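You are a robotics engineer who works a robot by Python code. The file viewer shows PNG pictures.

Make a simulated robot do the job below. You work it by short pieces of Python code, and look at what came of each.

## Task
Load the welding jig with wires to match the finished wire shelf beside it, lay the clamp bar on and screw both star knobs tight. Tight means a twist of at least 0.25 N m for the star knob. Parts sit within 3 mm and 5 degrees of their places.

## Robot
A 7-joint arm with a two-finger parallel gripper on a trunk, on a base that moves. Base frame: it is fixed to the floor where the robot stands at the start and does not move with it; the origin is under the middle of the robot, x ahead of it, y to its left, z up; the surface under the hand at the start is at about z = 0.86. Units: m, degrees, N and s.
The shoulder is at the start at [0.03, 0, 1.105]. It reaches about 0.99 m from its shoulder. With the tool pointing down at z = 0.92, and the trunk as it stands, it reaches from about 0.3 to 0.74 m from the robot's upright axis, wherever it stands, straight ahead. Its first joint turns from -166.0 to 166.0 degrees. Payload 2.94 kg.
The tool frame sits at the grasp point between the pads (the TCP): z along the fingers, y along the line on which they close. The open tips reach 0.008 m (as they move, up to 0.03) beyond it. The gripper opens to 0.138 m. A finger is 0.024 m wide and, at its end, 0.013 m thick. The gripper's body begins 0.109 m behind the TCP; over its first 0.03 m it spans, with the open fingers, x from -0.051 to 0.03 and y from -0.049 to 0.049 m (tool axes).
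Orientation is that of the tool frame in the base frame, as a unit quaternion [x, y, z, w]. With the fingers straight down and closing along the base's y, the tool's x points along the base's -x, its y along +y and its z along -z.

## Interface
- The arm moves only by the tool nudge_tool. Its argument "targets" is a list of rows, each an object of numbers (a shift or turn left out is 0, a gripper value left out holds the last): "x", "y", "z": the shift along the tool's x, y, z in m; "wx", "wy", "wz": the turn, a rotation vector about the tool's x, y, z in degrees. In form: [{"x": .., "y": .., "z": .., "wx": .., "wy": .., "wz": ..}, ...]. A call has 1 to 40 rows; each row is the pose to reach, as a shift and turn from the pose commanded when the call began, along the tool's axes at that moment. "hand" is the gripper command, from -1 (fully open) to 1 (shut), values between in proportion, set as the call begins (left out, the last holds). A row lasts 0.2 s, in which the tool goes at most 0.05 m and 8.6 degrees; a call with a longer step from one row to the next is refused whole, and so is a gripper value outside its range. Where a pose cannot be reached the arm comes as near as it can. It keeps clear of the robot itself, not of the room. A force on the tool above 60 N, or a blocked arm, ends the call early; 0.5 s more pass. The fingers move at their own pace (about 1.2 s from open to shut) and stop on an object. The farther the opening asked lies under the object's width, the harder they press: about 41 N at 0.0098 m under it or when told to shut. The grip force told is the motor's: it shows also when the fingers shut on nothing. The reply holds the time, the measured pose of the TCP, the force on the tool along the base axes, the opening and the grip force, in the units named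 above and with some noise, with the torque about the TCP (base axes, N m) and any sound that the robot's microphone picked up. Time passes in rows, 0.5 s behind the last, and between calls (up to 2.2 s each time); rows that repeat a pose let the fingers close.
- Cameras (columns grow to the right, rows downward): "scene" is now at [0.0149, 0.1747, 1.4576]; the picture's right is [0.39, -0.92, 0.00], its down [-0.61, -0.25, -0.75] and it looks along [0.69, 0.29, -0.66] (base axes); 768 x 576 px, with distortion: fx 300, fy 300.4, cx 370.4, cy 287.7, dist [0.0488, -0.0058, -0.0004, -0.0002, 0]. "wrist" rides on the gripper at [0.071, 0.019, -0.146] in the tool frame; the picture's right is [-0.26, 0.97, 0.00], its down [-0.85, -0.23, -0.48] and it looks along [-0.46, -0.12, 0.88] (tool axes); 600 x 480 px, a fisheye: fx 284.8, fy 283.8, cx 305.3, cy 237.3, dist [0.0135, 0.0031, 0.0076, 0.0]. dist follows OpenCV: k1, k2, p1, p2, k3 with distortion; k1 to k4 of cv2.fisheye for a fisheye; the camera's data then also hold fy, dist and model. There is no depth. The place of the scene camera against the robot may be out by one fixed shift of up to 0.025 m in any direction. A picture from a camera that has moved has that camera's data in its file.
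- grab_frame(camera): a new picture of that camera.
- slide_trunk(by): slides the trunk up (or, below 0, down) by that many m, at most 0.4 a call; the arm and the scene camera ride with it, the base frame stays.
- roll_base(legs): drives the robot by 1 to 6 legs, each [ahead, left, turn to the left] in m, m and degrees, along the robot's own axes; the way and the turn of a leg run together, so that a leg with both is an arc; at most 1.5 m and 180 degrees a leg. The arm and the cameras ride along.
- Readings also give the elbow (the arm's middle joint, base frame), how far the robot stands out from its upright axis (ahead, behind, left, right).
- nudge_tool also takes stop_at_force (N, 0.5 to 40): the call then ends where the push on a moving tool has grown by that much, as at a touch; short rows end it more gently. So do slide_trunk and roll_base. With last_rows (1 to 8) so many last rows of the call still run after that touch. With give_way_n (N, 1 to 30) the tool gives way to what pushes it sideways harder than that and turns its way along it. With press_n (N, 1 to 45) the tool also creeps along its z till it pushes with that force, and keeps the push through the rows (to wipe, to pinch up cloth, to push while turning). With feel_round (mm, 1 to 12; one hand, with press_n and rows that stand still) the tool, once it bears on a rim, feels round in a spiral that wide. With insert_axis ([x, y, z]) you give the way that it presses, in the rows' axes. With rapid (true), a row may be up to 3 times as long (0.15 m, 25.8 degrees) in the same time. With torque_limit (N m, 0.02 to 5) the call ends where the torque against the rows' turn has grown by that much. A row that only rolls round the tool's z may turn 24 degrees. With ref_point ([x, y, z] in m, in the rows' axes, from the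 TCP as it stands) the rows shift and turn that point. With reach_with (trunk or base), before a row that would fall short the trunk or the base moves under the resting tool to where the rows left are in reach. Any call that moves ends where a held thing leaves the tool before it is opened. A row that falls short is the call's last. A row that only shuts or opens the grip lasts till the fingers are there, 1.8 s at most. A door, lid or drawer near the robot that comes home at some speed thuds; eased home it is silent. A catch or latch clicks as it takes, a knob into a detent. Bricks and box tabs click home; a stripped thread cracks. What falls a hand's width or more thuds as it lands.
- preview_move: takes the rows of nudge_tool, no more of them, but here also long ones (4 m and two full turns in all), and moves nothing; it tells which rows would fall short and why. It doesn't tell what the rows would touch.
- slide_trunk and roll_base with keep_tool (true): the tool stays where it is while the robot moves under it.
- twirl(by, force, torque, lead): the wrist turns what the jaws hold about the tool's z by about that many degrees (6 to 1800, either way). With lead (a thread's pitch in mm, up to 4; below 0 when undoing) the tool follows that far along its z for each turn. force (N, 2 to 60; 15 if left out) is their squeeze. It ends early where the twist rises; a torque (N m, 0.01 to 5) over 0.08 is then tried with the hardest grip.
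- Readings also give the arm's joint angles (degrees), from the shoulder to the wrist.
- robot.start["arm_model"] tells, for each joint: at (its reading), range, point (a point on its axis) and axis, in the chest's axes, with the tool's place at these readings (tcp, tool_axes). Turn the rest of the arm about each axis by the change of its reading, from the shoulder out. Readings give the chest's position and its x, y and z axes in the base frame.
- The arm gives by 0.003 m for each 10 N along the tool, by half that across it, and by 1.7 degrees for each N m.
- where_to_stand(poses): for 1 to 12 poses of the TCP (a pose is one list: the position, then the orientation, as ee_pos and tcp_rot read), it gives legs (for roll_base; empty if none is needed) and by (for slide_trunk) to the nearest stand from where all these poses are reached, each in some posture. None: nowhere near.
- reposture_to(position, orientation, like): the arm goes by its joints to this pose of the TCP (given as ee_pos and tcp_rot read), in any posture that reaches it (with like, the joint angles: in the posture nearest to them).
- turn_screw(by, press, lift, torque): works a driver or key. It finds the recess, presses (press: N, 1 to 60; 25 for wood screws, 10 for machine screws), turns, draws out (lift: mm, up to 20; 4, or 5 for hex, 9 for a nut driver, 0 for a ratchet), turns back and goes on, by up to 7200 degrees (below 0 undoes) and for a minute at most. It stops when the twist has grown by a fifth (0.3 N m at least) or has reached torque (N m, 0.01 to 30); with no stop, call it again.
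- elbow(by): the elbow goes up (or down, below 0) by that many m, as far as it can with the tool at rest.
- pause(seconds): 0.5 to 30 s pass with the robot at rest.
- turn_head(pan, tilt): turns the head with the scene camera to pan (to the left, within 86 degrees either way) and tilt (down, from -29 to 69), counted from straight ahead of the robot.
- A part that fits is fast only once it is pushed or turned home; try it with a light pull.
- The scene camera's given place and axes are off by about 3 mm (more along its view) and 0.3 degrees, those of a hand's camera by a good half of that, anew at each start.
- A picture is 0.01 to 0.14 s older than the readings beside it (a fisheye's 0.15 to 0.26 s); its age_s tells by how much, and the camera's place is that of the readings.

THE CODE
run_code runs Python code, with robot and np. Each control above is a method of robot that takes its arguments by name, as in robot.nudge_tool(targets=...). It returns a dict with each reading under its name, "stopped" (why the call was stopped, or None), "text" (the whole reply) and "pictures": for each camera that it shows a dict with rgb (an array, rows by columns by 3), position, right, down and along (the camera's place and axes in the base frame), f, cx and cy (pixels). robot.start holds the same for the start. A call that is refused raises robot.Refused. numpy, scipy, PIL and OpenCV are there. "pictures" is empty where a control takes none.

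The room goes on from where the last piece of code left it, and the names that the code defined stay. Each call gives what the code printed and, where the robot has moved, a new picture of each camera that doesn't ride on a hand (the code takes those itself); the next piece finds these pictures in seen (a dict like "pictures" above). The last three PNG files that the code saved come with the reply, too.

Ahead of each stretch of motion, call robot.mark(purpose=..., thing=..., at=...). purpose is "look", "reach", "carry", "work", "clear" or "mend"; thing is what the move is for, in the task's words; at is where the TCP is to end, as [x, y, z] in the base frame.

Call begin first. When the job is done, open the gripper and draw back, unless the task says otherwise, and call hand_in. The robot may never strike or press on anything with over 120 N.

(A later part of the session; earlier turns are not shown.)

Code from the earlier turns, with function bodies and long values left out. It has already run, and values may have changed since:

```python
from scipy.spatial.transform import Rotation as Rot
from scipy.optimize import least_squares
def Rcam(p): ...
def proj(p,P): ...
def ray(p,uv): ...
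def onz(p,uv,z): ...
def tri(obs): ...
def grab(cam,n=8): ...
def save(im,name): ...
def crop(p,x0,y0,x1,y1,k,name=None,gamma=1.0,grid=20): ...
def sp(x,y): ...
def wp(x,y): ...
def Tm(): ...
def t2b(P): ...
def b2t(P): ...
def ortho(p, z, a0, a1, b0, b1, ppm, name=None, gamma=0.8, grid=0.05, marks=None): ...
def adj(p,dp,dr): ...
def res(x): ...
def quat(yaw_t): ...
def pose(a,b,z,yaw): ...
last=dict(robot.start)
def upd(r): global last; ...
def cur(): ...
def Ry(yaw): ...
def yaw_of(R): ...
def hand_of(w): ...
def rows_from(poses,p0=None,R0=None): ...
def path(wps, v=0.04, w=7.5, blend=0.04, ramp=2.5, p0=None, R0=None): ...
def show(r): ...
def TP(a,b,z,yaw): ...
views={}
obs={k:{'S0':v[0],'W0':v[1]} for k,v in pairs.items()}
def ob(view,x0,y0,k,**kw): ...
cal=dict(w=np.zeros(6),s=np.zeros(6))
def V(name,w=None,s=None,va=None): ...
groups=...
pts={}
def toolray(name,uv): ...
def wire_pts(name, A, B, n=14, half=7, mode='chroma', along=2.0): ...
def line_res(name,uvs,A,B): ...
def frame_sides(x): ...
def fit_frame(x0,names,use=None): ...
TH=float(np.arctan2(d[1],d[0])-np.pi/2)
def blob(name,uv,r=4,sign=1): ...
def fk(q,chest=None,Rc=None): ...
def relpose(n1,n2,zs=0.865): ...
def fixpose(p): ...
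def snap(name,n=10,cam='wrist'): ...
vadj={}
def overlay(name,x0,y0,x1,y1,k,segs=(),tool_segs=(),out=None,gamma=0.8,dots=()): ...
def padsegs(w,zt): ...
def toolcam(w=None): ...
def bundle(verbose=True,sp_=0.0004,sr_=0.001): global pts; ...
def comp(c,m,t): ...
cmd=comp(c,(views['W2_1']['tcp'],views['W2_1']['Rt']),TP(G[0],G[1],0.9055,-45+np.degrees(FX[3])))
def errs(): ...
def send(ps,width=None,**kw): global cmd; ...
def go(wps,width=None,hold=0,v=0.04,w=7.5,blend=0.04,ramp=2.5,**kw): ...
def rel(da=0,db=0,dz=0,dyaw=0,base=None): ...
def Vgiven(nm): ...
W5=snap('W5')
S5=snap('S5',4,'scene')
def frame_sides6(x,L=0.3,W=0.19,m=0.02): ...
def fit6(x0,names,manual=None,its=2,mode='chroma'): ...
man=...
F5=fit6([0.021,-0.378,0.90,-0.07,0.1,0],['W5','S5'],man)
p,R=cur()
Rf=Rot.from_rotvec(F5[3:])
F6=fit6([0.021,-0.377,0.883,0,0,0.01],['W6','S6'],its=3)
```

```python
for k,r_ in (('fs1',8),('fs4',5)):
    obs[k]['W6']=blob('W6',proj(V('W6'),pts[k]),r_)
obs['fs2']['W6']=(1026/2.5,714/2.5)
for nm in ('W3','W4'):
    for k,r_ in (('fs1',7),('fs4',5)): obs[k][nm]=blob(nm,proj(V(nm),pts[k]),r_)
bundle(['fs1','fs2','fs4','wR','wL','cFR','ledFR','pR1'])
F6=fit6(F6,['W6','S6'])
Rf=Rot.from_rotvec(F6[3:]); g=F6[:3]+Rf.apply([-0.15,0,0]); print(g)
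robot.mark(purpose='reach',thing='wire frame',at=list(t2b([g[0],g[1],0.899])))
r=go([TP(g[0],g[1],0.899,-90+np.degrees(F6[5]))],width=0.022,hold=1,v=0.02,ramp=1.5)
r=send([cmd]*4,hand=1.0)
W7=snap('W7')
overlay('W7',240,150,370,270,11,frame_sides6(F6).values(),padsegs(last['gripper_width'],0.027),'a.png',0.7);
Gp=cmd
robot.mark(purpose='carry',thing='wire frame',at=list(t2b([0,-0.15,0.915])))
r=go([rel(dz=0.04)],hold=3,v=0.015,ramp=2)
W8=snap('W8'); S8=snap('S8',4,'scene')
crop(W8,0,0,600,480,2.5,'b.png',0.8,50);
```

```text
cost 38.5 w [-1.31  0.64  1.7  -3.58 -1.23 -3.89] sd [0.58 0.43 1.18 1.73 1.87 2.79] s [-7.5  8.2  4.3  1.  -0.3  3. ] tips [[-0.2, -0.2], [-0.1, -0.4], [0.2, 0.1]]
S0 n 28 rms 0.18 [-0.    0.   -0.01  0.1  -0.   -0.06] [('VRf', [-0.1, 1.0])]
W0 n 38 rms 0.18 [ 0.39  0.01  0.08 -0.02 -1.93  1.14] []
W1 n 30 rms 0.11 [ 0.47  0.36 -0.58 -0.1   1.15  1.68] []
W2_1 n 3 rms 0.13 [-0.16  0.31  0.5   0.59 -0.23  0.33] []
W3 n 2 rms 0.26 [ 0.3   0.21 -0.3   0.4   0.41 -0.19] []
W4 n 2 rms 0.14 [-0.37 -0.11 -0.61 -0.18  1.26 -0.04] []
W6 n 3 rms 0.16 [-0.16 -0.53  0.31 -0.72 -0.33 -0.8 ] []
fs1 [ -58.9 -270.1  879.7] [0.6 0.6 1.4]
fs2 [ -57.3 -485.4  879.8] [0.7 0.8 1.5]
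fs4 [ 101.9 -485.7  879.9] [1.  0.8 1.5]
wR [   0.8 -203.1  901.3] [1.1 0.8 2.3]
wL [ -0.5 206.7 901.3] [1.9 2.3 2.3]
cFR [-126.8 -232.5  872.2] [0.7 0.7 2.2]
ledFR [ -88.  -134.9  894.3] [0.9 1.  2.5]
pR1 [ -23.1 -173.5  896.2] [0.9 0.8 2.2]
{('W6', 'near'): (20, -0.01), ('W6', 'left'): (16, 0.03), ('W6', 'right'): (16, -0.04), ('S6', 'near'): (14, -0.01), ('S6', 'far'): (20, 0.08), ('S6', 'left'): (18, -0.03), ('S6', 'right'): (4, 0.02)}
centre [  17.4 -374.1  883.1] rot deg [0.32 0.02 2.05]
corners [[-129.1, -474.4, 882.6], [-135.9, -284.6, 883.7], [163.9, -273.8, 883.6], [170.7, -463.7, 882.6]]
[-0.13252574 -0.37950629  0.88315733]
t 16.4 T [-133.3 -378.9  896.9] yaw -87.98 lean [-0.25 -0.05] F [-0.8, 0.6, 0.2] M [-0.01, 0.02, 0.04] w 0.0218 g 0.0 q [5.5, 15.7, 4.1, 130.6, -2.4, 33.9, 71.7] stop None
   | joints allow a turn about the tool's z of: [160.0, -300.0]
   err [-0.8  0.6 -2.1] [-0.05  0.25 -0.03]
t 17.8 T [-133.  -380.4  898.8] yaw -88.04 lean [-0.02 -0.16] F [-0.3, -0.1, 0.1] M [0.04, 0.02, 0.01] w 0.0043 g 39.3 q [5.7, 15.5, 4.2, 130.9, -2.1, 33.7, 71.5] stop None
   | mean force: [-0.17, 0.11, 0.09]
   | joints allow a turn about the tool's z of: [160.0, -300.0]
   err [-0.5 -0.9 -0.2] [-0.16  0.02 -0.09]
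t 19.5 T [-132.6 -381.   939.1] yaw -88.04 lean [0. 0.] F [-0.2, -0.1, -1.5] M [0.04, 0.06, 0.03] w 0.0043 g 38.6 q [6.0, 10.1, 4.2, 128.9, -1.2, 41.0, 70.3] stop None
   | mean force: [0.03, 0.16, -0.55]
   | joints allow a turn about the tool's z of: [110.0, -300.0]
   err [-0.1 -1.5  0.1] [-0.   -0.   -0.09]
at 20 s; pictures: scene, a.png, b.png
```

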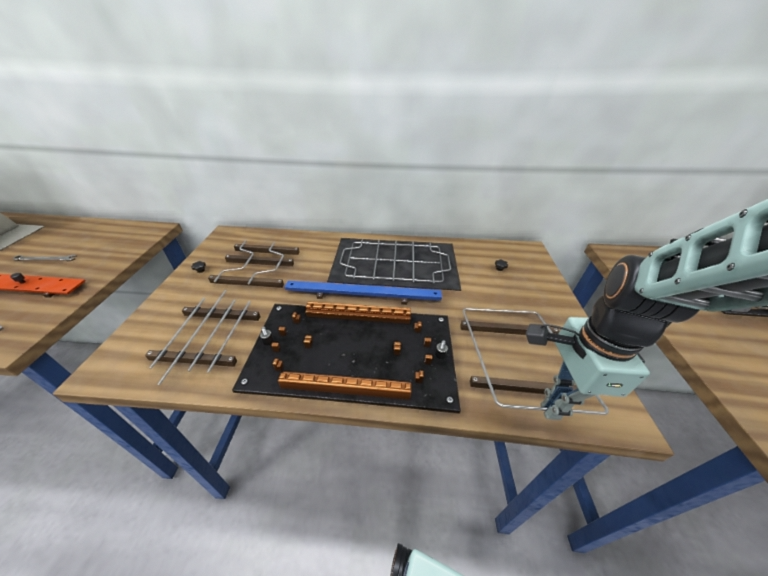

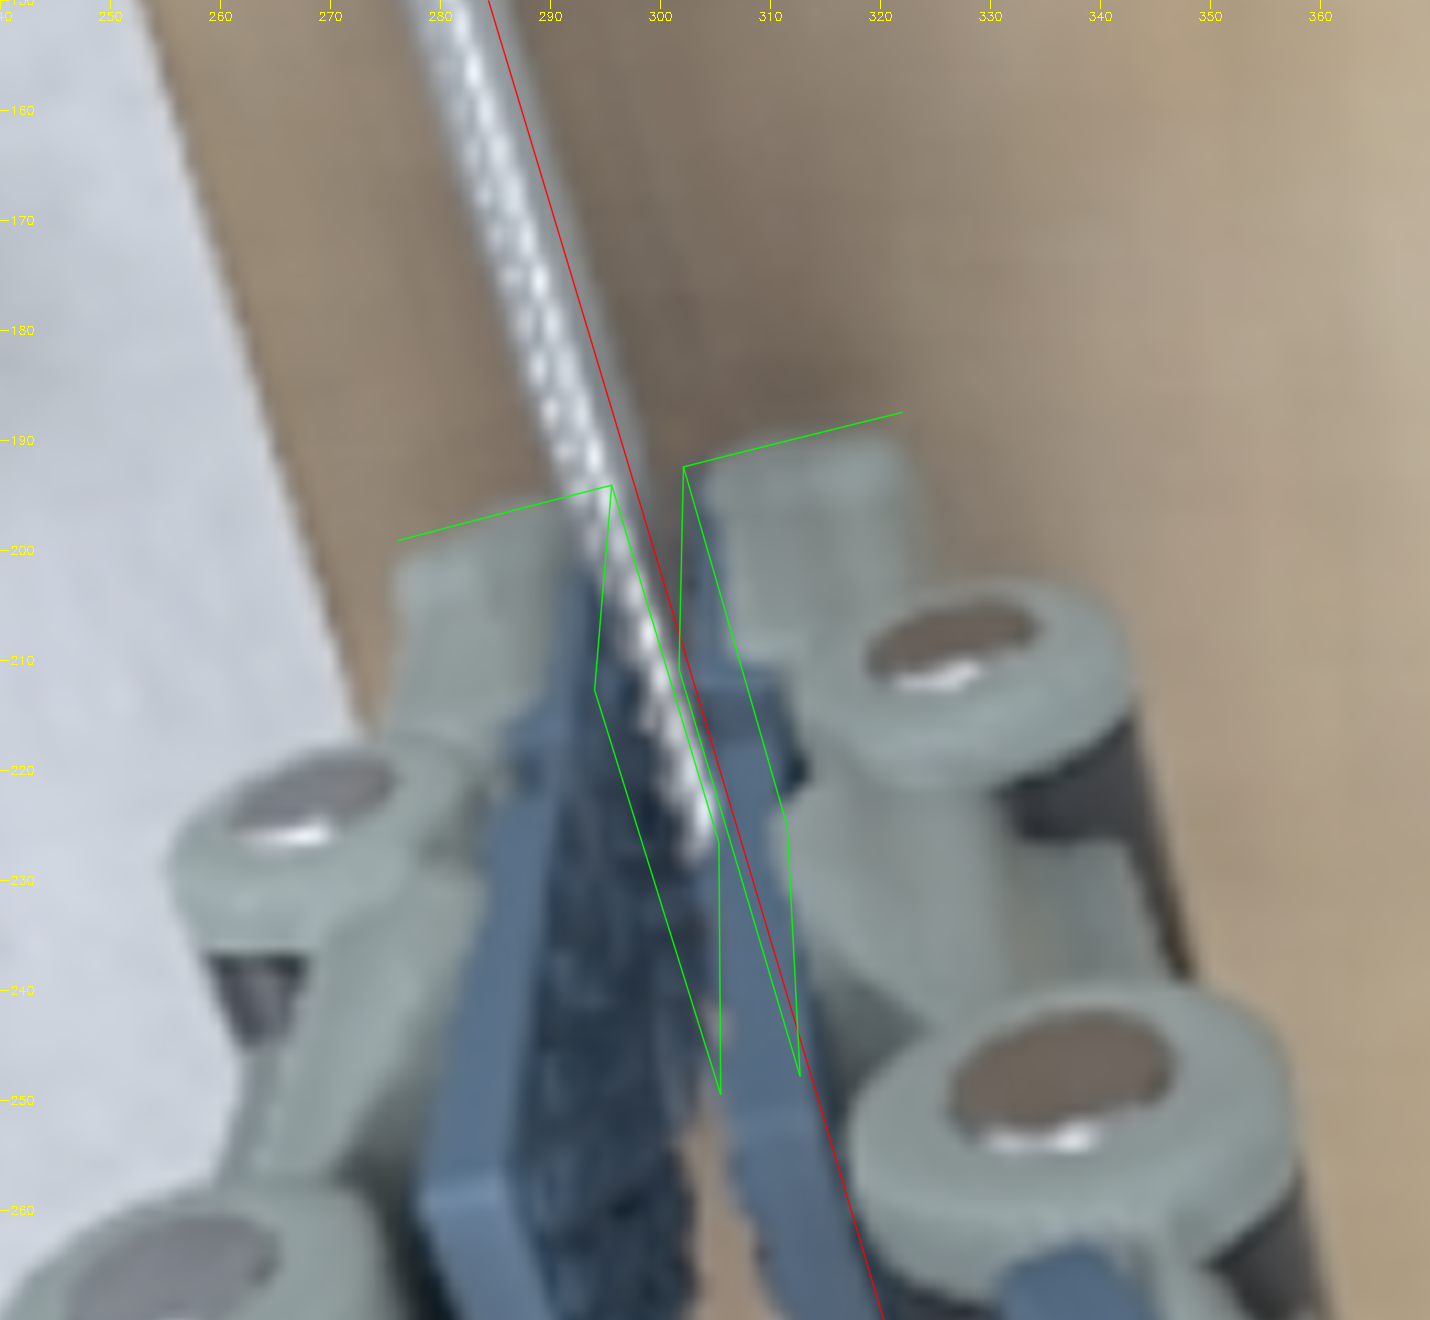

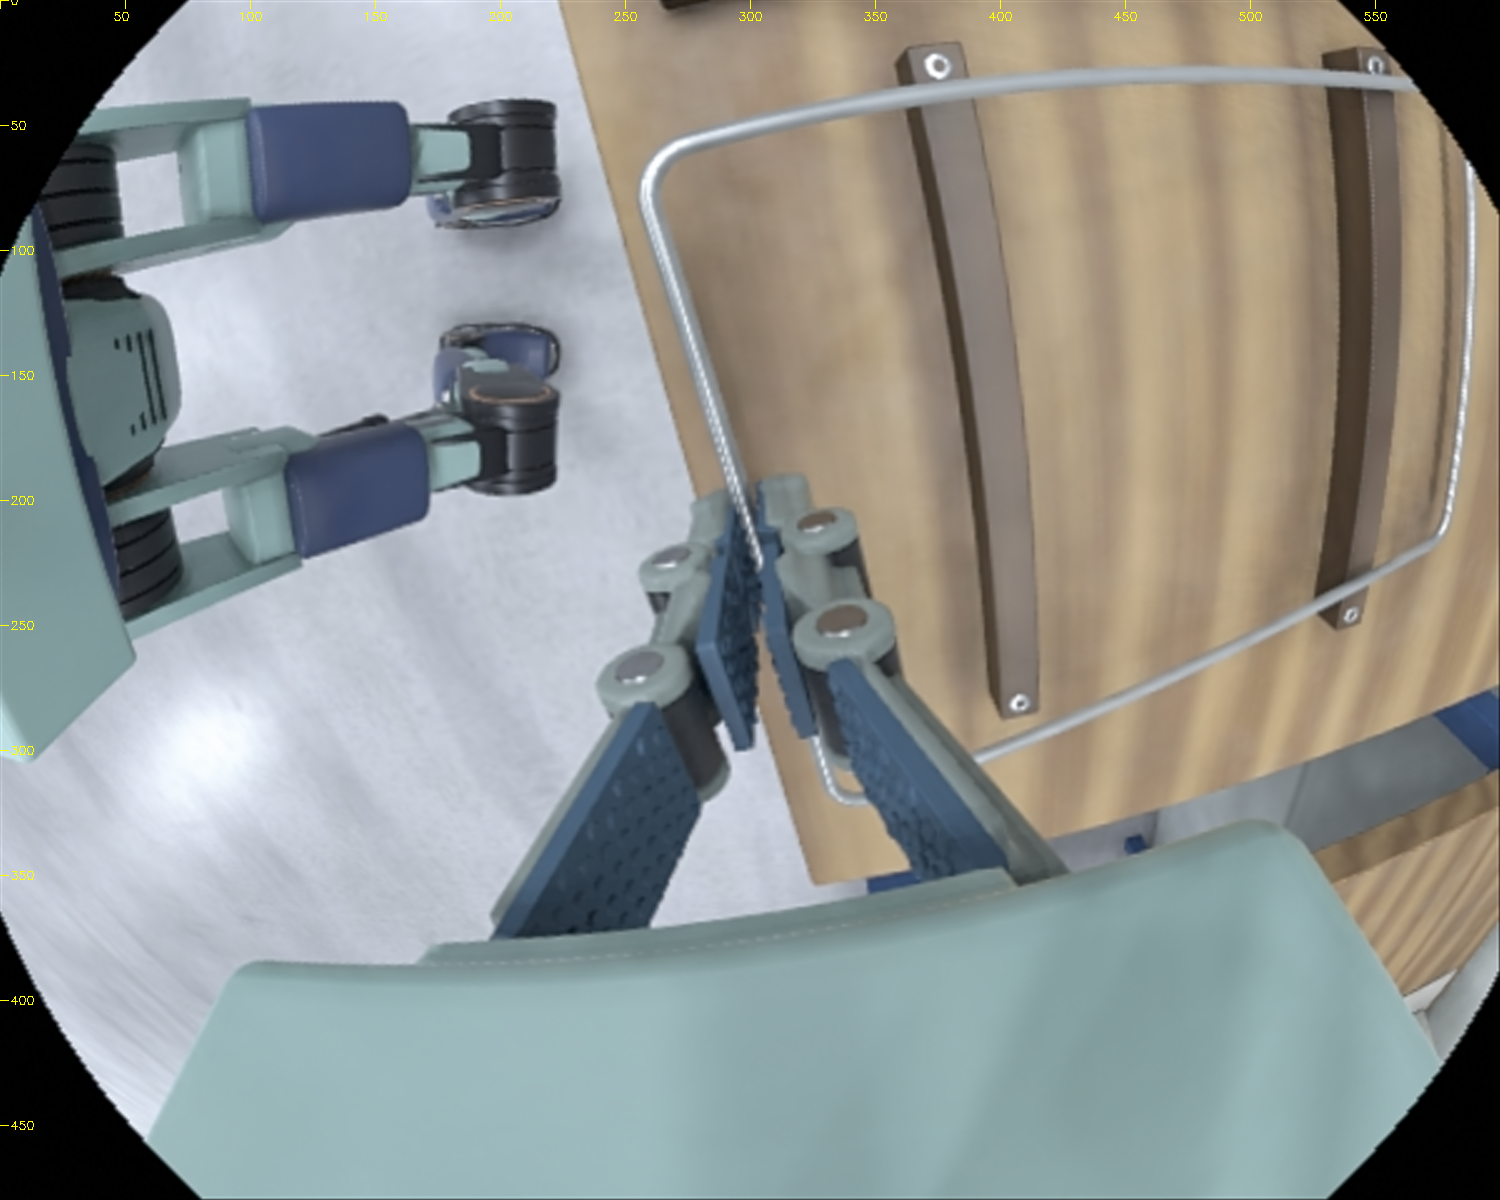

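```python
fy=F6[5]; ud=np.array([np.cos(fy),np.sin(fy),0]); g0=np.array([g[0],g[1],0.0]); zt=0.016
wps=[]
for ph in (14,18):
    f=np.radians(ph); wps.append((t2b(g0+ud*(0.242-0.242*np.cos(f))+[0,0,0.883+0.242*np.sin(f)+zt]),cmd[1]))
for ph in np.arange(22,76.1,3):
    f=np.radians(ph); wps.append((t2b(g0+ud*(0.297-0.3005*np.cos(f))+[0,0,0.865+0.3005*np.sin(f)+zt]),cmd[1]))
ps=path(wps,0.025,7,0,2.5,*cmd)
print(len(ps),robot.preview_move(targets=rows_from(ps,*cmd))['text'])
robot.mark(purpose='carry',thing='wire frame',at=list(t2b([0,-0.15,0.915])))
r=send(ps+[ps[-1]])
W9=snap('W9'); S9=snap('S9',4,'scene')
crop(W9,0,0,600,480,2.5,'a.png',0.8,50);
```

```text
17 every row is in reach
t 23.5 T [  91.8 -371.9 1172.1] yaw -88.04 lean [0. 0.] F [0.7, 0.4, -1.4] M [0.01, 0.05, 0.01] w 0.0043 g 38.8 q [-2.9, 32.4, 6.1, 54.4, -3.4, 93.3, 79.2] stop None
   | joints allow a turn about the tool's z of: [100.0, -270.0]
   err [ 0.2 -0.4 -0.5] [-0.   -0.   -0.09]
at 24 s; pictures: scene, a.png
```

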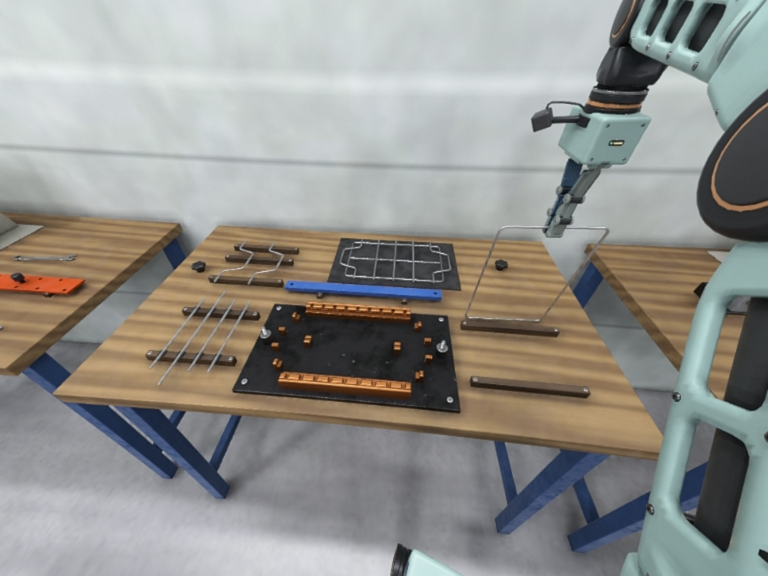

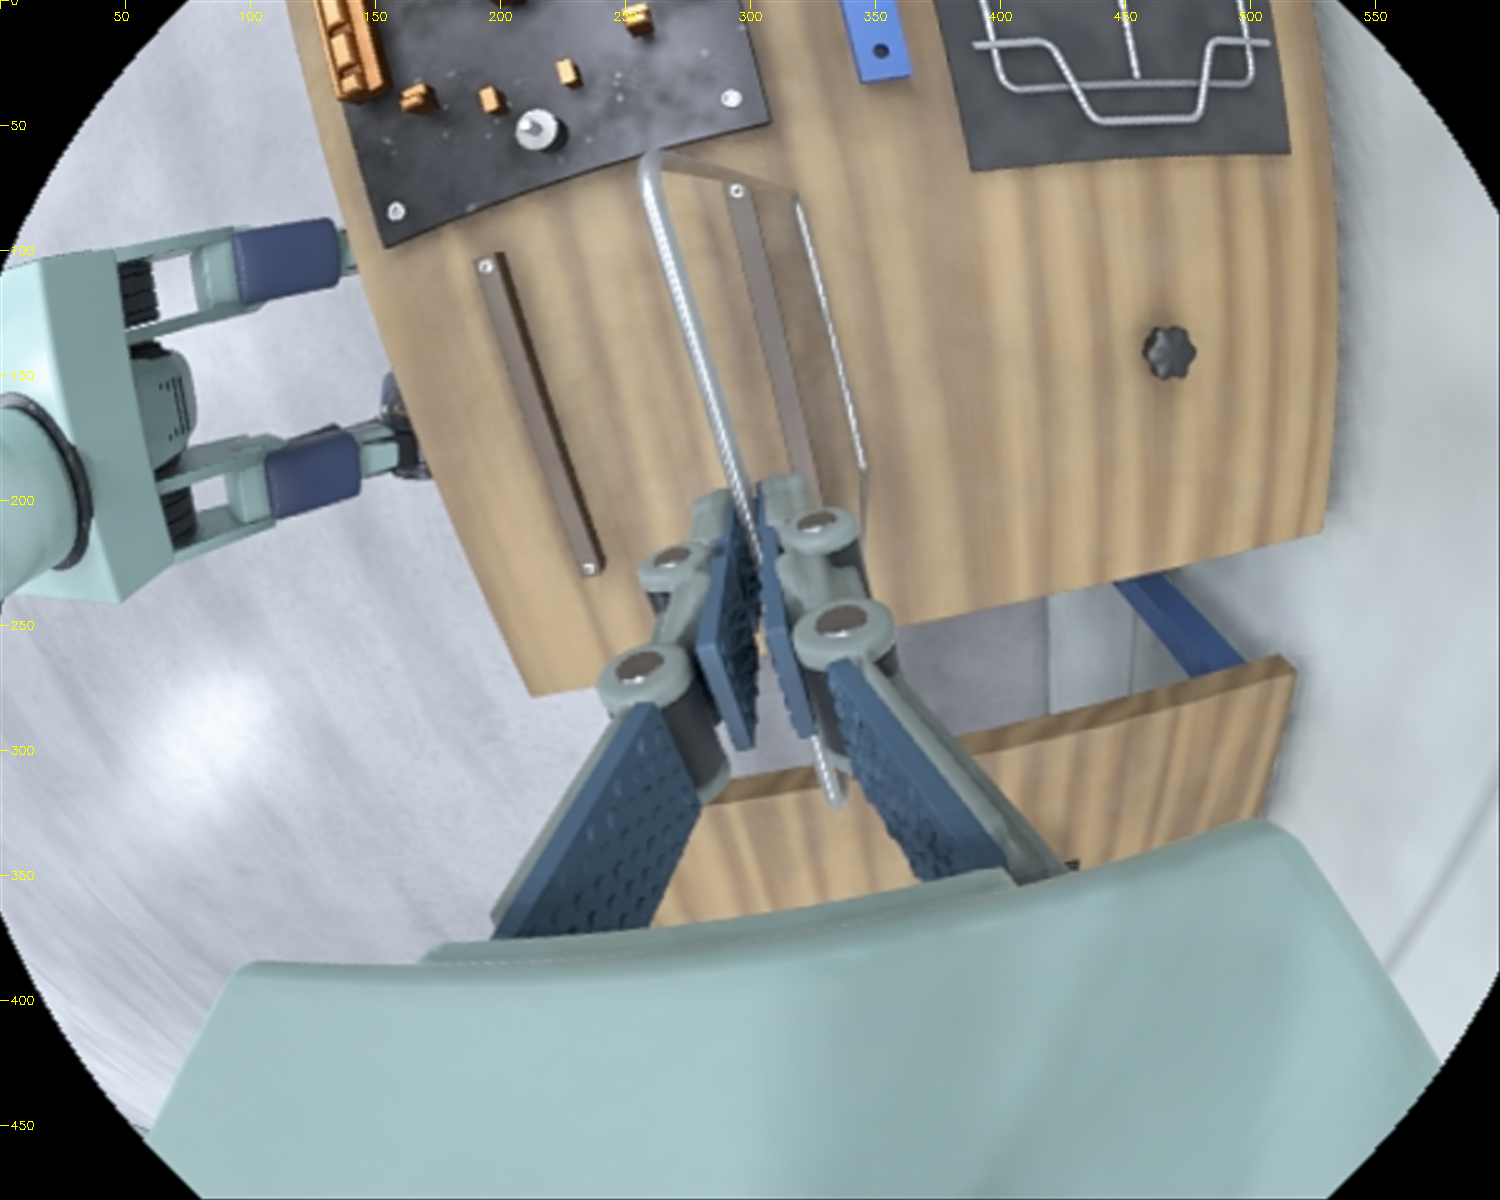

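```python
def chestT(): return np.array(last['chest position']),Rot.from_matrix(np.array(last['chest axes']).T)
def body_move(fn,**kw):
    global cmd
    c0,R0=chestT(); r=upd(fn(**kw)); c1,R1=chestT()
    if not kw.get('keep_tool'):
        D=R1*R0.inv(); cmd=(c1+D.apply(cmd[0]-c0),D*cmd[1])
    show(r); print('   err',*errs(),'base',(b2t([*last['robot x, y, heading'][:2],0])*1000).round(0),round(last['robot x, y, heading'][2]-np.degrees(TH),2),'chest',last['chest position'],last['stands out']); return r
robot.mark(purpose='carry',thing='wire frame',at=list(t2b([0,0.1,1.21])))
r=body_move(robot.slide_trunk,by=0.11)
W10=snap('W10'); S10=snap('S10',4,'scene')
crop(W10,0,0,600,480,2.5,'a.png',0.8,50);
ps=path([TP(0.0,0.09,1.265,0)],0.035,7,0,3,*cmd)
print(len(ps),robot.preview_move(targets=rows_from(ps,*cmd))['text'])
```

```text
t 25.5 T [  92.7 -372.1 1283.5] yaw -88.04 lean [0. 0.] F [-0.5, -0.1, -1.2] M [-0.05, 0.0, 0.0] w 0.0043 g 38.7 q [-1.4, 32.5, 8.9, 54.4, -4.8, 93.4, 79.9] stop None
   err [1.5 0.1 2.1] [-0.   -0.   -0.09] base [-497. -259.    0.] -16.69 chest [-0.0002, 0.0, 1.2136] [0.651, 0.283, 0.283, 0.283]
17 every row is in reach
at 25 s; pictures: scene, a.png
```

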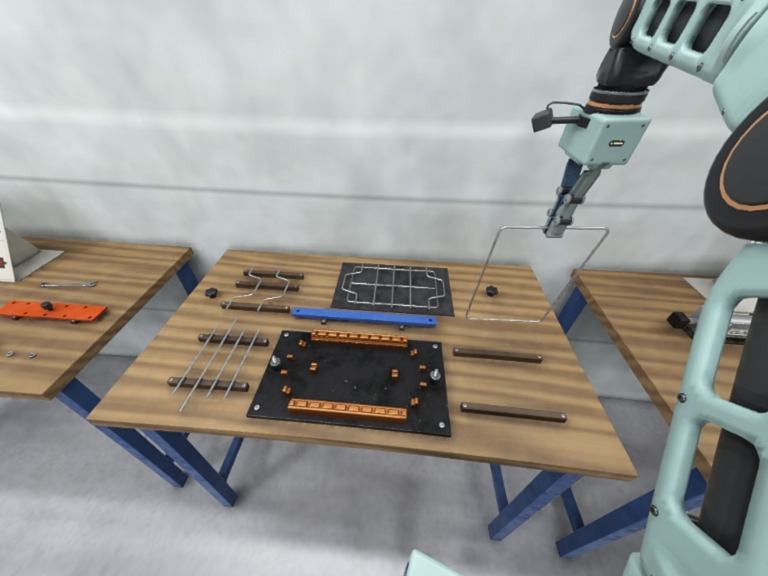

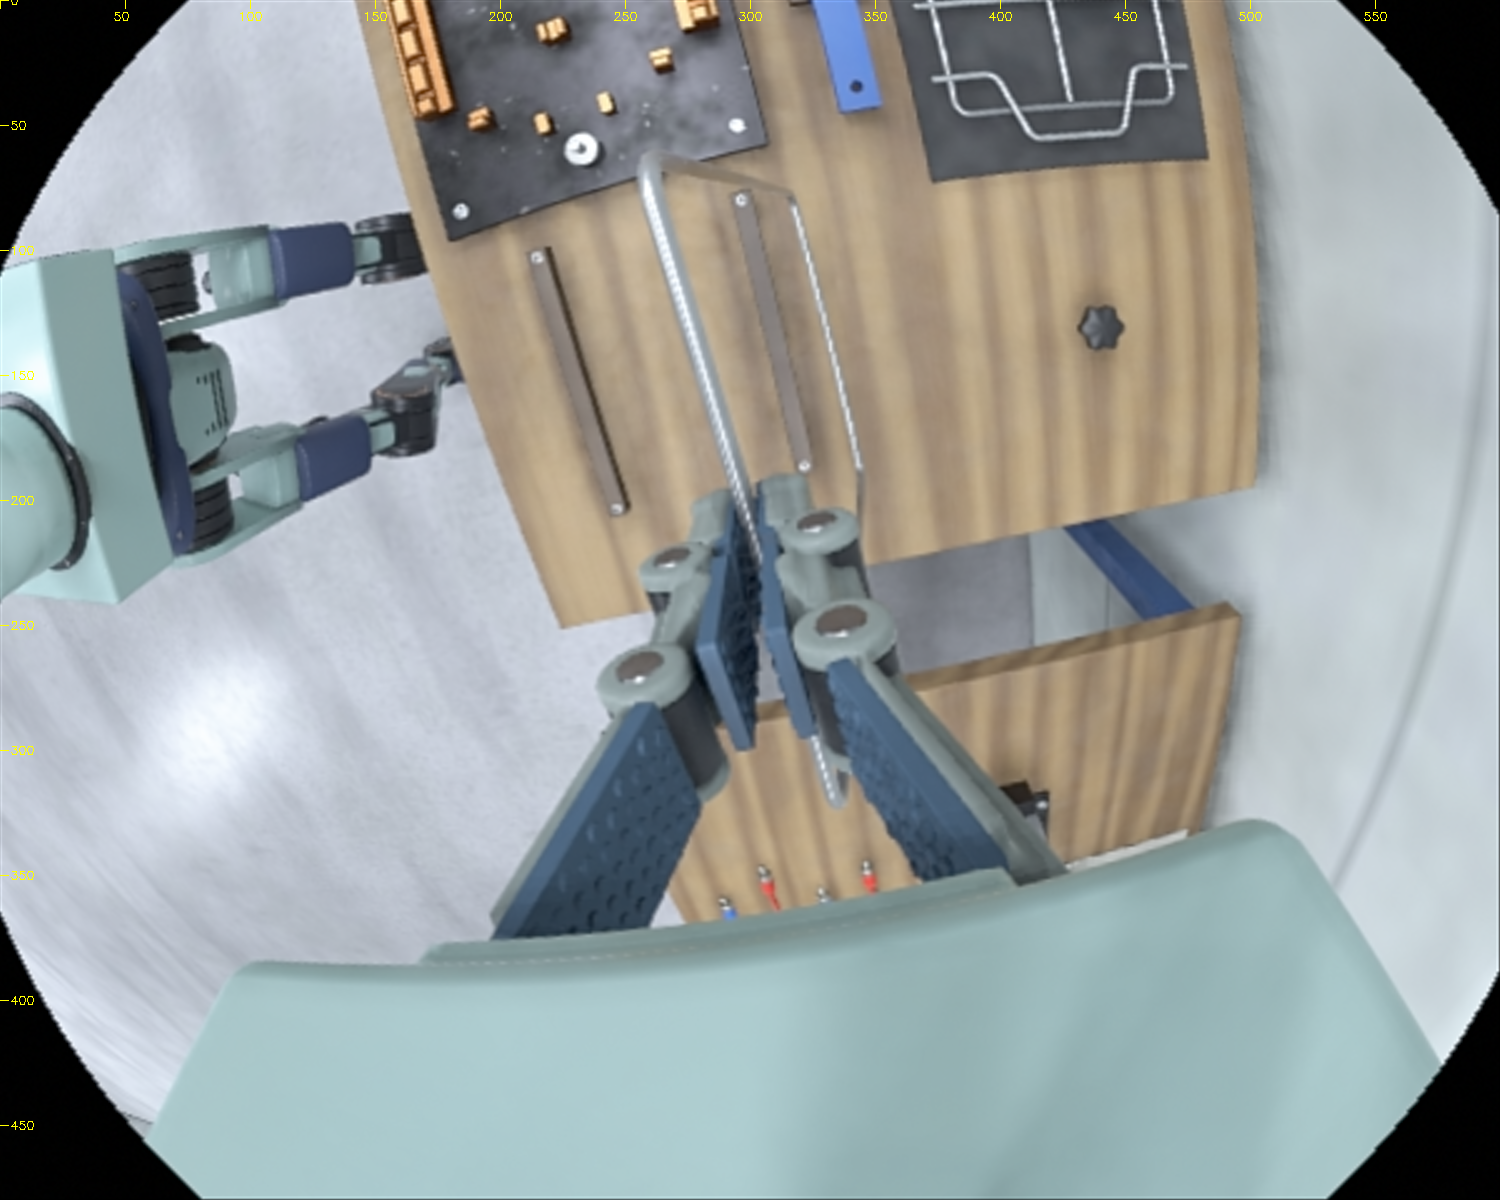

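```python
def hang_guess(ph,zt=0.017,xo=0.0):
    p,R=cur(); f=np.radians(ph); Rm=Tm().T@R.as_matrix()
    ex=Rm@np.array([0,np.cos(f),np.sin(f)]); ey=Rm@np.array([1,0,0]); ez=np.cross(ex,ey)
    c=b2t(p)+Rm@np.array([xo,0,zt])+0.15*ex
    return np.r_[c,Rot.from_matrix(np.c_[ex,ey,ez]).as_rotvec()]
def intool(x):
    p,R=cur(); Rf=Rot.from_rotvec(x[3:]); o={}
    for nm,q in dict(top=[-0.15,0,0],bot=[0.15,0,0]).items(): o[nm]=R.inv().apply(t2b(x[:3]+Rf.apply(q))-p)
    o['dir']=R.inv().apply(Tm()@Rf.apply([0,1,0])); d=o['bot']-o['top']; print({k:(v*1000).round(1).tolist() for k,v in o.items()},'hang',np.degrees(np.arctan2(d[2],d[1])).round(2)); return o
F10=fit6(hang_guess(77),['W10','S10'],its=3); H=intool(F10)
overlay('W10',220,40,400,340,4,frame_sides6(F10).values(),(),'b.png',0.8);
bb=0.151-H['bot'][1]
r=go([TP(0.0+H['top'][0],bb,1.252,0)],hold=3,v=0.033,w=7,ramp=3.5)
W11=snap('W11',14); S11=snap('S11',4,'scene')
crop(W11,0,0,600,480,2.5,'a.png',0.8,50);
```

```text
{('W10', 'near'): (16, -0.05), ('W10', 'far'): (20, 0.02), ('W10', 'right'): (3, -0.05), ('S10', 'far'): (20, -0.01), ('S10', 'left'): (13, -0.0), ('S10', 'right'): (3, -0.0)}
centre [ 114.7 -372.3 1121.4] rot deg [-1.95 81.4   1.43]
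corners [[95.9, -466.8, 1270.5], [88.7, -276.9, 1268.9], [133.5, -277.8, 972.2], [140.7, -467.7, 973.9]]
{'top': [0.3, -0.4, 13.8], 'bot': [-2.1, 44.4, 310.4], 'dir': [1000.0, -3.7, 8.7]} hang 81.42
t 29.9 T [   1.2  107.  1252.2] yaw 0.22 lean [-0.1   0.13] F [0.8, 1.1, -1.7] M [-0.02, -0.02, -0.02] w 0.0043 g 38.9 q [-42.4, 40.6, 28.7, 48.8, -18.1, 94.0, 46.8] stop None
   | mean force: [0.0, 0.15, -1.58]
   | joints allow a turn about the tool's z of: [130.0, -230.0]
   err [0.8 0.4 0.2] [0.13 0.1  0.22]
at 30 s; pictures: scene, b.png, a.png
```

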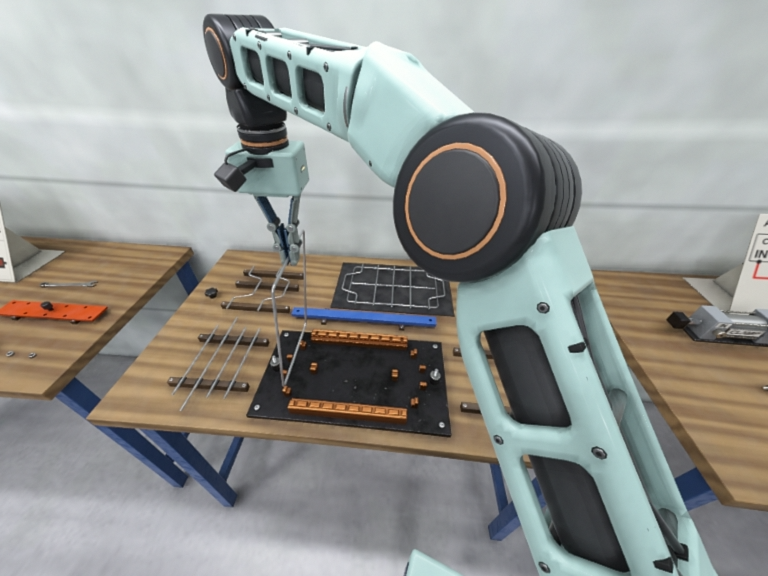

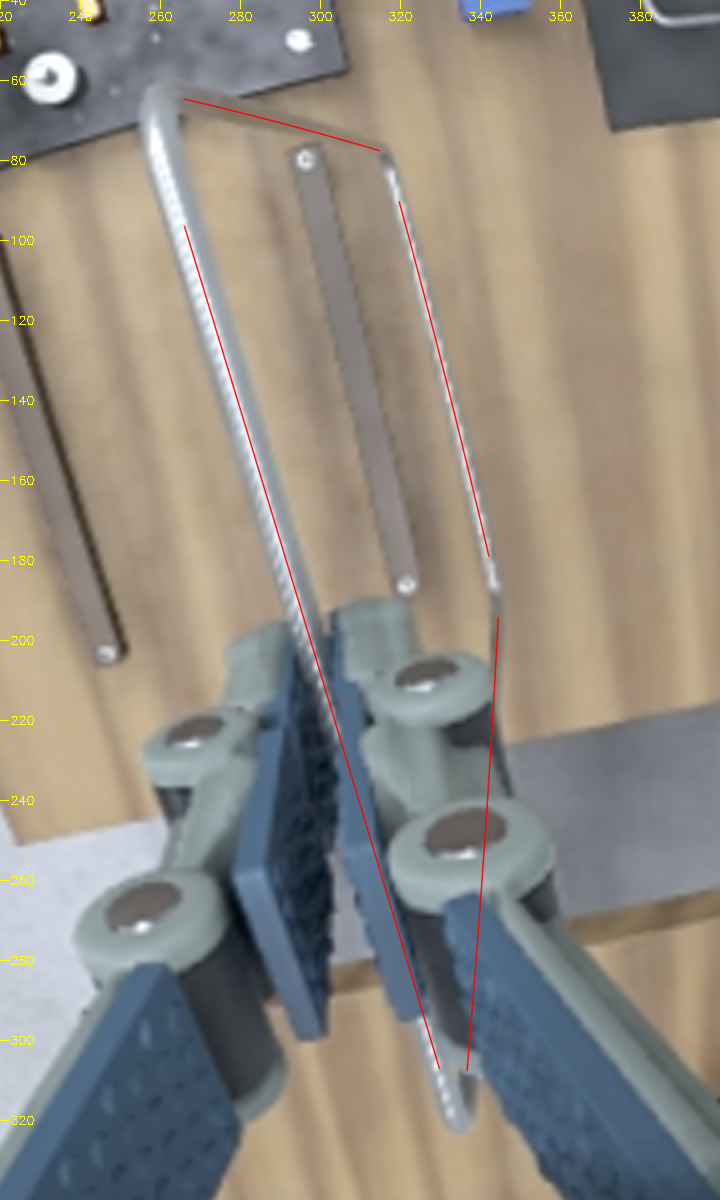

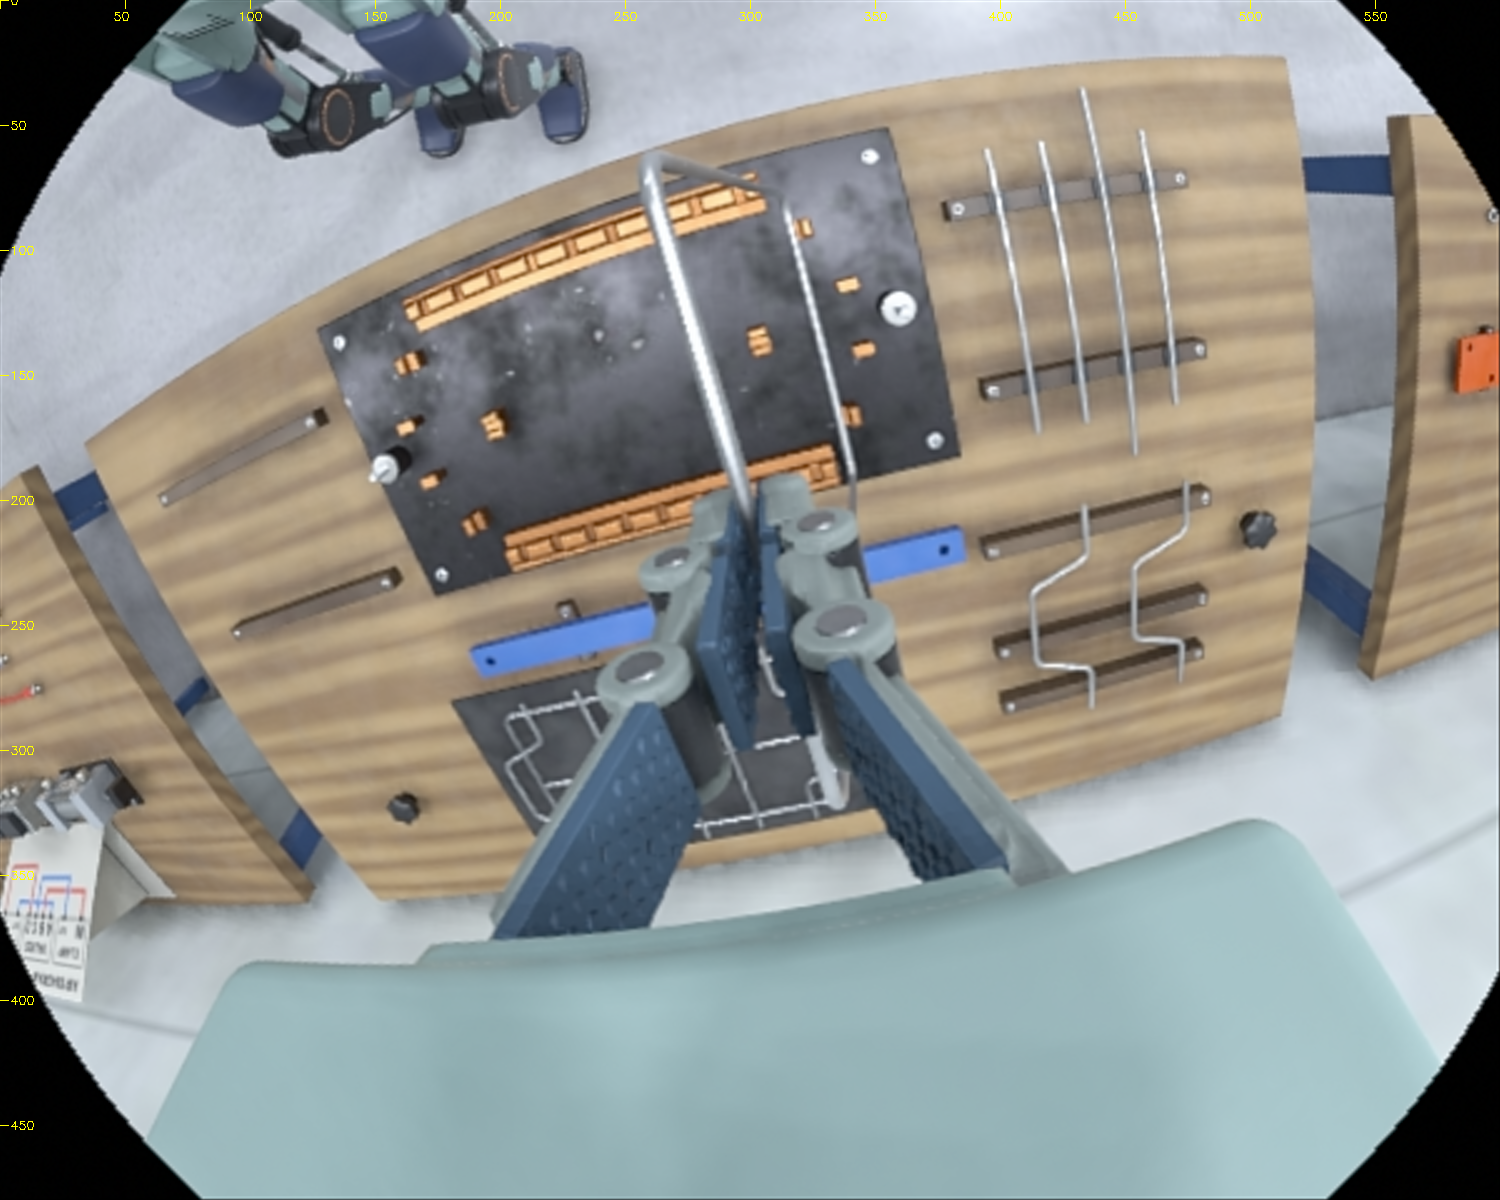

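```python
def autob(view,names,maxd=3.0):
    p=V(view); im=p['rgb']
    for k in names:
        u=proj(p,pts[k]); d=np.linalg.norm(pts[k]-p['position']); s_=p['f']/d
        if not(6<u[0]<im.shape[1]-6 and 6<u[1]<im.shape[0]-6): continue
        rad={'scr':0.0085,'hol':0.0075,'spo':0.006}.get(k[:3],0.0115 if k[0]=='p' else 0.017 if k in('wR','wL') else 0.0062)
        try: b=blob(view,u,max(3,rad*s_),-1 if k[:3]=='hol' else 1)
        except Exception as e: continue
        e=np.array(b)-u
        if np.linalg.norm(e)<maxd: obs[k][view]=b
        else: print('skip',view,k,e.round(1))
scr=['scrFR','scrFL','scrBL','scrBR']
autob('W11',scr+['holeL','holeR','fs1','fs2','fs3','fs4','spot','spot2','spot3','pL1','pL2','wL'])
for v in ('W9','W10'): autob(v,['scrFR','scrBR','holeR','fs1','fs2','fs3']+(['fs4'] if v=='W10' else []))
autob('S10',scr+['holeL','holeR','fs1','fs2','fs3','fs4','spot'])
autob('S11',scr+['holeL','holeR','spot'])
views['W9']['loose']=3
new=dict(ws1=((958,208),(207.6,359.5)),ws2=((1181,178),(151.3,354.3)),ws3=((993,391),(254.8,313.3)),ws4=((1200,349),(187,309)),
         hs1=((993,551),None),hs2=((1206,497),None),hs3=((1004,651),None),hs4=((1202,597),None),hs5=((1010,706),None),hs6=((1197,651),None))
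for k,(a,b) in new.items():
    obs[k]={'W11':blob('W11',np.array(a)/2.5,3)}; pts[k]=onz(V('W11'),obs[k]['W11'],0.880)
for v in ('S0','S10'): autob(v,list(new),2.5)
groups.append(['ws1','ws2','ws3','ws4']); groups.append(['hs%d'%i for i in range(1,7)])
bundle(scr+['wR','wL','tipR','tipL','pL1','pL2','pR1','pR2','holeL','holeR','ledFR','ledFRo','ledBR','toothF1','toothF2','toothF3','VRf','VRb','LFRi','LFRtop','LBRtop','cFR']+list(new))
ortho(V('W11'),0.895,-0.14,0.14,0.0,0.25,5000,'a.png',grid=0.01);
ortho(V('W11'),0.895,-0.14,0.14,-0.25,0.0,5000,'b.png',grid=0.01);
```

```text
skip S0 ws4 [-4.1 -1.6]
skip S0 hs2 [ 4.6 -4.6]
skip S0 hs4 [-4.   0.3]
skip S0 hs5 [ 1.3 -4.7]
skip S0 hs6 [-3.4  0.3]
skip S10 ws2 [-1.4 -2.9]
skip S10 ws4 [-5.8 -1.2]
skip S10 hs2 [ 4.4 -5.3]
skip S10 hs3 [ 4.7 -3.7]
skip S10 hs4 [-3.7 -0.4]
skip S10 hs5 [ 1.4 -5.7]
skip S10 hs6 [-3.1 -0.4]
cost 71.8 w [-0.93  0.99  1.83 -2.58 -3.68 -2.51] sd [0.51 0.32 1.06 0.91 1.48 1.64] s [-8.5  8.9  5.4  1.9  1.   2. ] tips [[-0.3, -0.1], [-0.2, -0.4], [0.1, 0.1]]
S0 n 33 rms 0.19 [-0.17 -0.07  0.08  0.1   0.2  -0.14] [('VRf', [-0.1, 1.0])]
S10 n 14 rms 0.14 [ 0.12  0.06 -0.09 -0.03 -0.13  0.13] []
S11 n 7 rms 0.08 [ 0.04  0.01  0.   -0.01 -0.13 -0.06] []
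W0 n 38 rms 0.18 [ 0.29  0.19  0.03 -0.02 -1.17  2.18] []
W1 n 30 rms 0.11 [ 0.8   0.46 -0.7  -0.43  2.32  2.3 ] []
W10 n 7 rms 0.15 [-0.03 -0.26 -0.01 -1.07  0.09  1.02] []
W11 n 21 rms 0.25 [-0.1  -0.06  0.13  0.5   0.05 -6.38] [('fs2', [0.8, -1.0])]
W2_1 n 3 rms 0.10 [-0.18  0.39  0.4   0.7  -0.11  0.41] []
W3 n 2 rms 0.35 [ 0.35  0.2  -0.39  0.4   0.49 -0.25] []
W4 n 2 rms 0.18 [-0.29 -0.09 -0.77 -0.12  1.41 -0.11] []
W6 n 3 rms 0.16 [-0.05 -0.38  0.33 -0.61 -0.4  -0.57] []
W9 n 6 rms 0.11 [ 0.07 -0.17  0.69 -0.39 -0.41  1.33] []
scrFR [-108.2 -213.3  875.1] [0.5 0.4 1.3]
scrFL [-109.9  216.1  875. ] [0.9 0.7 1.3]
scrBL [109.5 217.1 875. ] [1.1 0.9 1.3]
scrBR [ 111.5 -212.7  874.9] [0.6 0.5 1.3]
wR [   1.2 -203.1  900.8] [0.7 0.5 1.6]
wL [ -0.3 206.5 900.8] [1.  0.8 1.6]
tipR [   1.7 -203.1  922. ] [0.7 0.5 1.6]
tipL [  0.1 205.8 922. ] [1.  1.2 1.6]
pL1 [-23.7 176.2 895. ] [0.9 0.7 1.4]
pL2 [ 23.9 176.2 895. ] [1.  0.8 1.4]
pR1 [ -22.5 -173.3  895. ] [0.6 0.5 1.4]
pR2 [  25.1 -173.   895.1] [0.7 0.5 1.4]
holeL [199.7 207.4 883.8] [1.1 0.9 1.4]
holeR [ 202.  -202.4  883.8] [0.7 0.6 1.4]
ledFR [ -87.7 -134.9  893.9] [0.5 0.7 1.9]
ledFRo [ -96.5 -135.6  894. ] [0.6 0.7 1.9]
ledBR [  87.2 -134.8  893.9] [1.1 1.  1.9]
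toothF1 [-103.2 -127.6  901.1] [0.5 0.8 2. ]
toothF2 [-103.3 -104.3  901.1] [0.6 0.9 2. ]
toothF3 [-103.5  -74.3  901.1] [0.6 1.  2. ]
VRf [  -5.8 -102.6  891.8] [0.7 0.9 1.9]
VRb [   8.1 -102.8  892.4] [0.7 0.8 1.7]
LFRi [ -61.8 -144.9  891. ] [0.6 1.2 3.2]
LFRtop [ -68.4 -155.2  898.5] [0.6 0.7 1.8]
LBRtop [  73.1 -154.7  895.7] [1.3 1.  2.1]
cFR [-126.5 -232.5  871.7] [0.5 0.5 1.3]
ws1 [-60.3 268.2 880. ] [1.  0.9 1.7]
ws2 [-61.6 453.3 880. ] [1.3 1.3 1.7]
ws3 [ 78.8 268.1 880.1] [1.2 1.  1.7]
Traceback (most recent call last):
  File "code26", line 25, in <module>
    bundle(scr+['wR','wL','tipR','tipL','pL1','pL2','pR1','pR2','holeL','holeR','ledFR','ledFRo','ledBR','toothF1','toothF2','toothF3','VRf','VRb','LFRi','LFRtop','LBRtop','cFR']+list(new))
    ~~~~~~^^^^^^^^^^^^^^^^^^^^^^^^^^^^^^^^^^^^^^^^^^^^^^^^^^^^^^^^^^^^^^^^^^^^^^^^^^^^^^^^^^^^^^^^^^^^^^^^^^^^^^^^^^^^^^^^^^^^^^^^^^^^^^^^^^^^^^^^^^^^^^^^^^^^^^^^^^^^^^^^^^^^^^^^^^^^^^^^^^^
  File "code16", line 35, in bundle
    for k in (ks if verbose is True else verbose): print(k,(b2t(pts[k])*1000).round(1),(sd[n+3*ki[k]:n+3*ki[k]+3]*1000).round(1))
                                                                                               ~~^^^
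KeyError: 'ws4'
at 30 s; pictures: none, as the robot has not moved
```

```python
def cmp_src(names):
    for nm in names:
        p=views[nm]; print(nm,'given-tcp',((p['given'][0]-p['position'])*1000).round(1),(Rot.from_matrix(p['given'][1].T@Rcam(p)).as_rotvec()*1000).round(1),'fit',(vadj.get(nm,np.zeros(6))*1000).round(1))
cmp_src([v for v in vadj if v[0]=='W'])
ortho(V('W11'),0.893,-0.14,0.14,0.0,0.25,5000,'a.png',grid=0.01);
ortho(V('W11'),0.893,-0.14,0.14,-0.25,0.0,5000,'b.png',grid=0.01);
```

```text
W0 given-tcp [ 0.9 -0.1 -0.2] [-0.6 -1.7 -0.9] fit [ 0.3  0.2  0.  -0.  -1.2  2.2]
W1 given-tcp [ 1.3  0.7 -0.2] [-3.4  2.  -0.7] fit [ 0.8  0.5 -0.7 -0.4  2.3  2.3]
W2_1 given-tcp [-2.5  0.6  0.5] [ 1.2 -1.3  0.4] fit [-0.2  0.4  0.4  0.7 -0.1  0.4]
W3 given-tcp [-0.4  0.3  0.5] [-2.2  0.3 -0.1] fit [ 0.4  0.2 -0.4  0.4  0.5 -0.2]
W4 given-tcp [ 0.2  0.3 -0.8] [-3.3 -0.8  0.4] fit [-0.3 -0.1 -0.8 -0.1  1.4 -0.1]
W6 given-tcp [0.9 0.7 1.2] [-1.2 -1.4 -0. ] fit [-0.1 -0.4  0.3 -0.6 -0.4 -0.6]
W10 given-tcp [ 0.6  0.4 -1.4] [-1.9 -0.4  0.4] fit [-0.  -0.3 -0.  -1.1  0.1  1. ]
W11 given-tcp [ 1.1 -0.3  0.4] [ 1.3 -2.2 -0.8] fit [-0.1 -0.1  0.1  0.5  0.  -6.4]
W9 given-tcp [1.9 0.  0.7] [-3.  -0.8 -0.1] fit [ 0.1 -0.2  0.7 -0.4 -0.4  1.3]
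at 30 s; pictures: a.png, b.png
```

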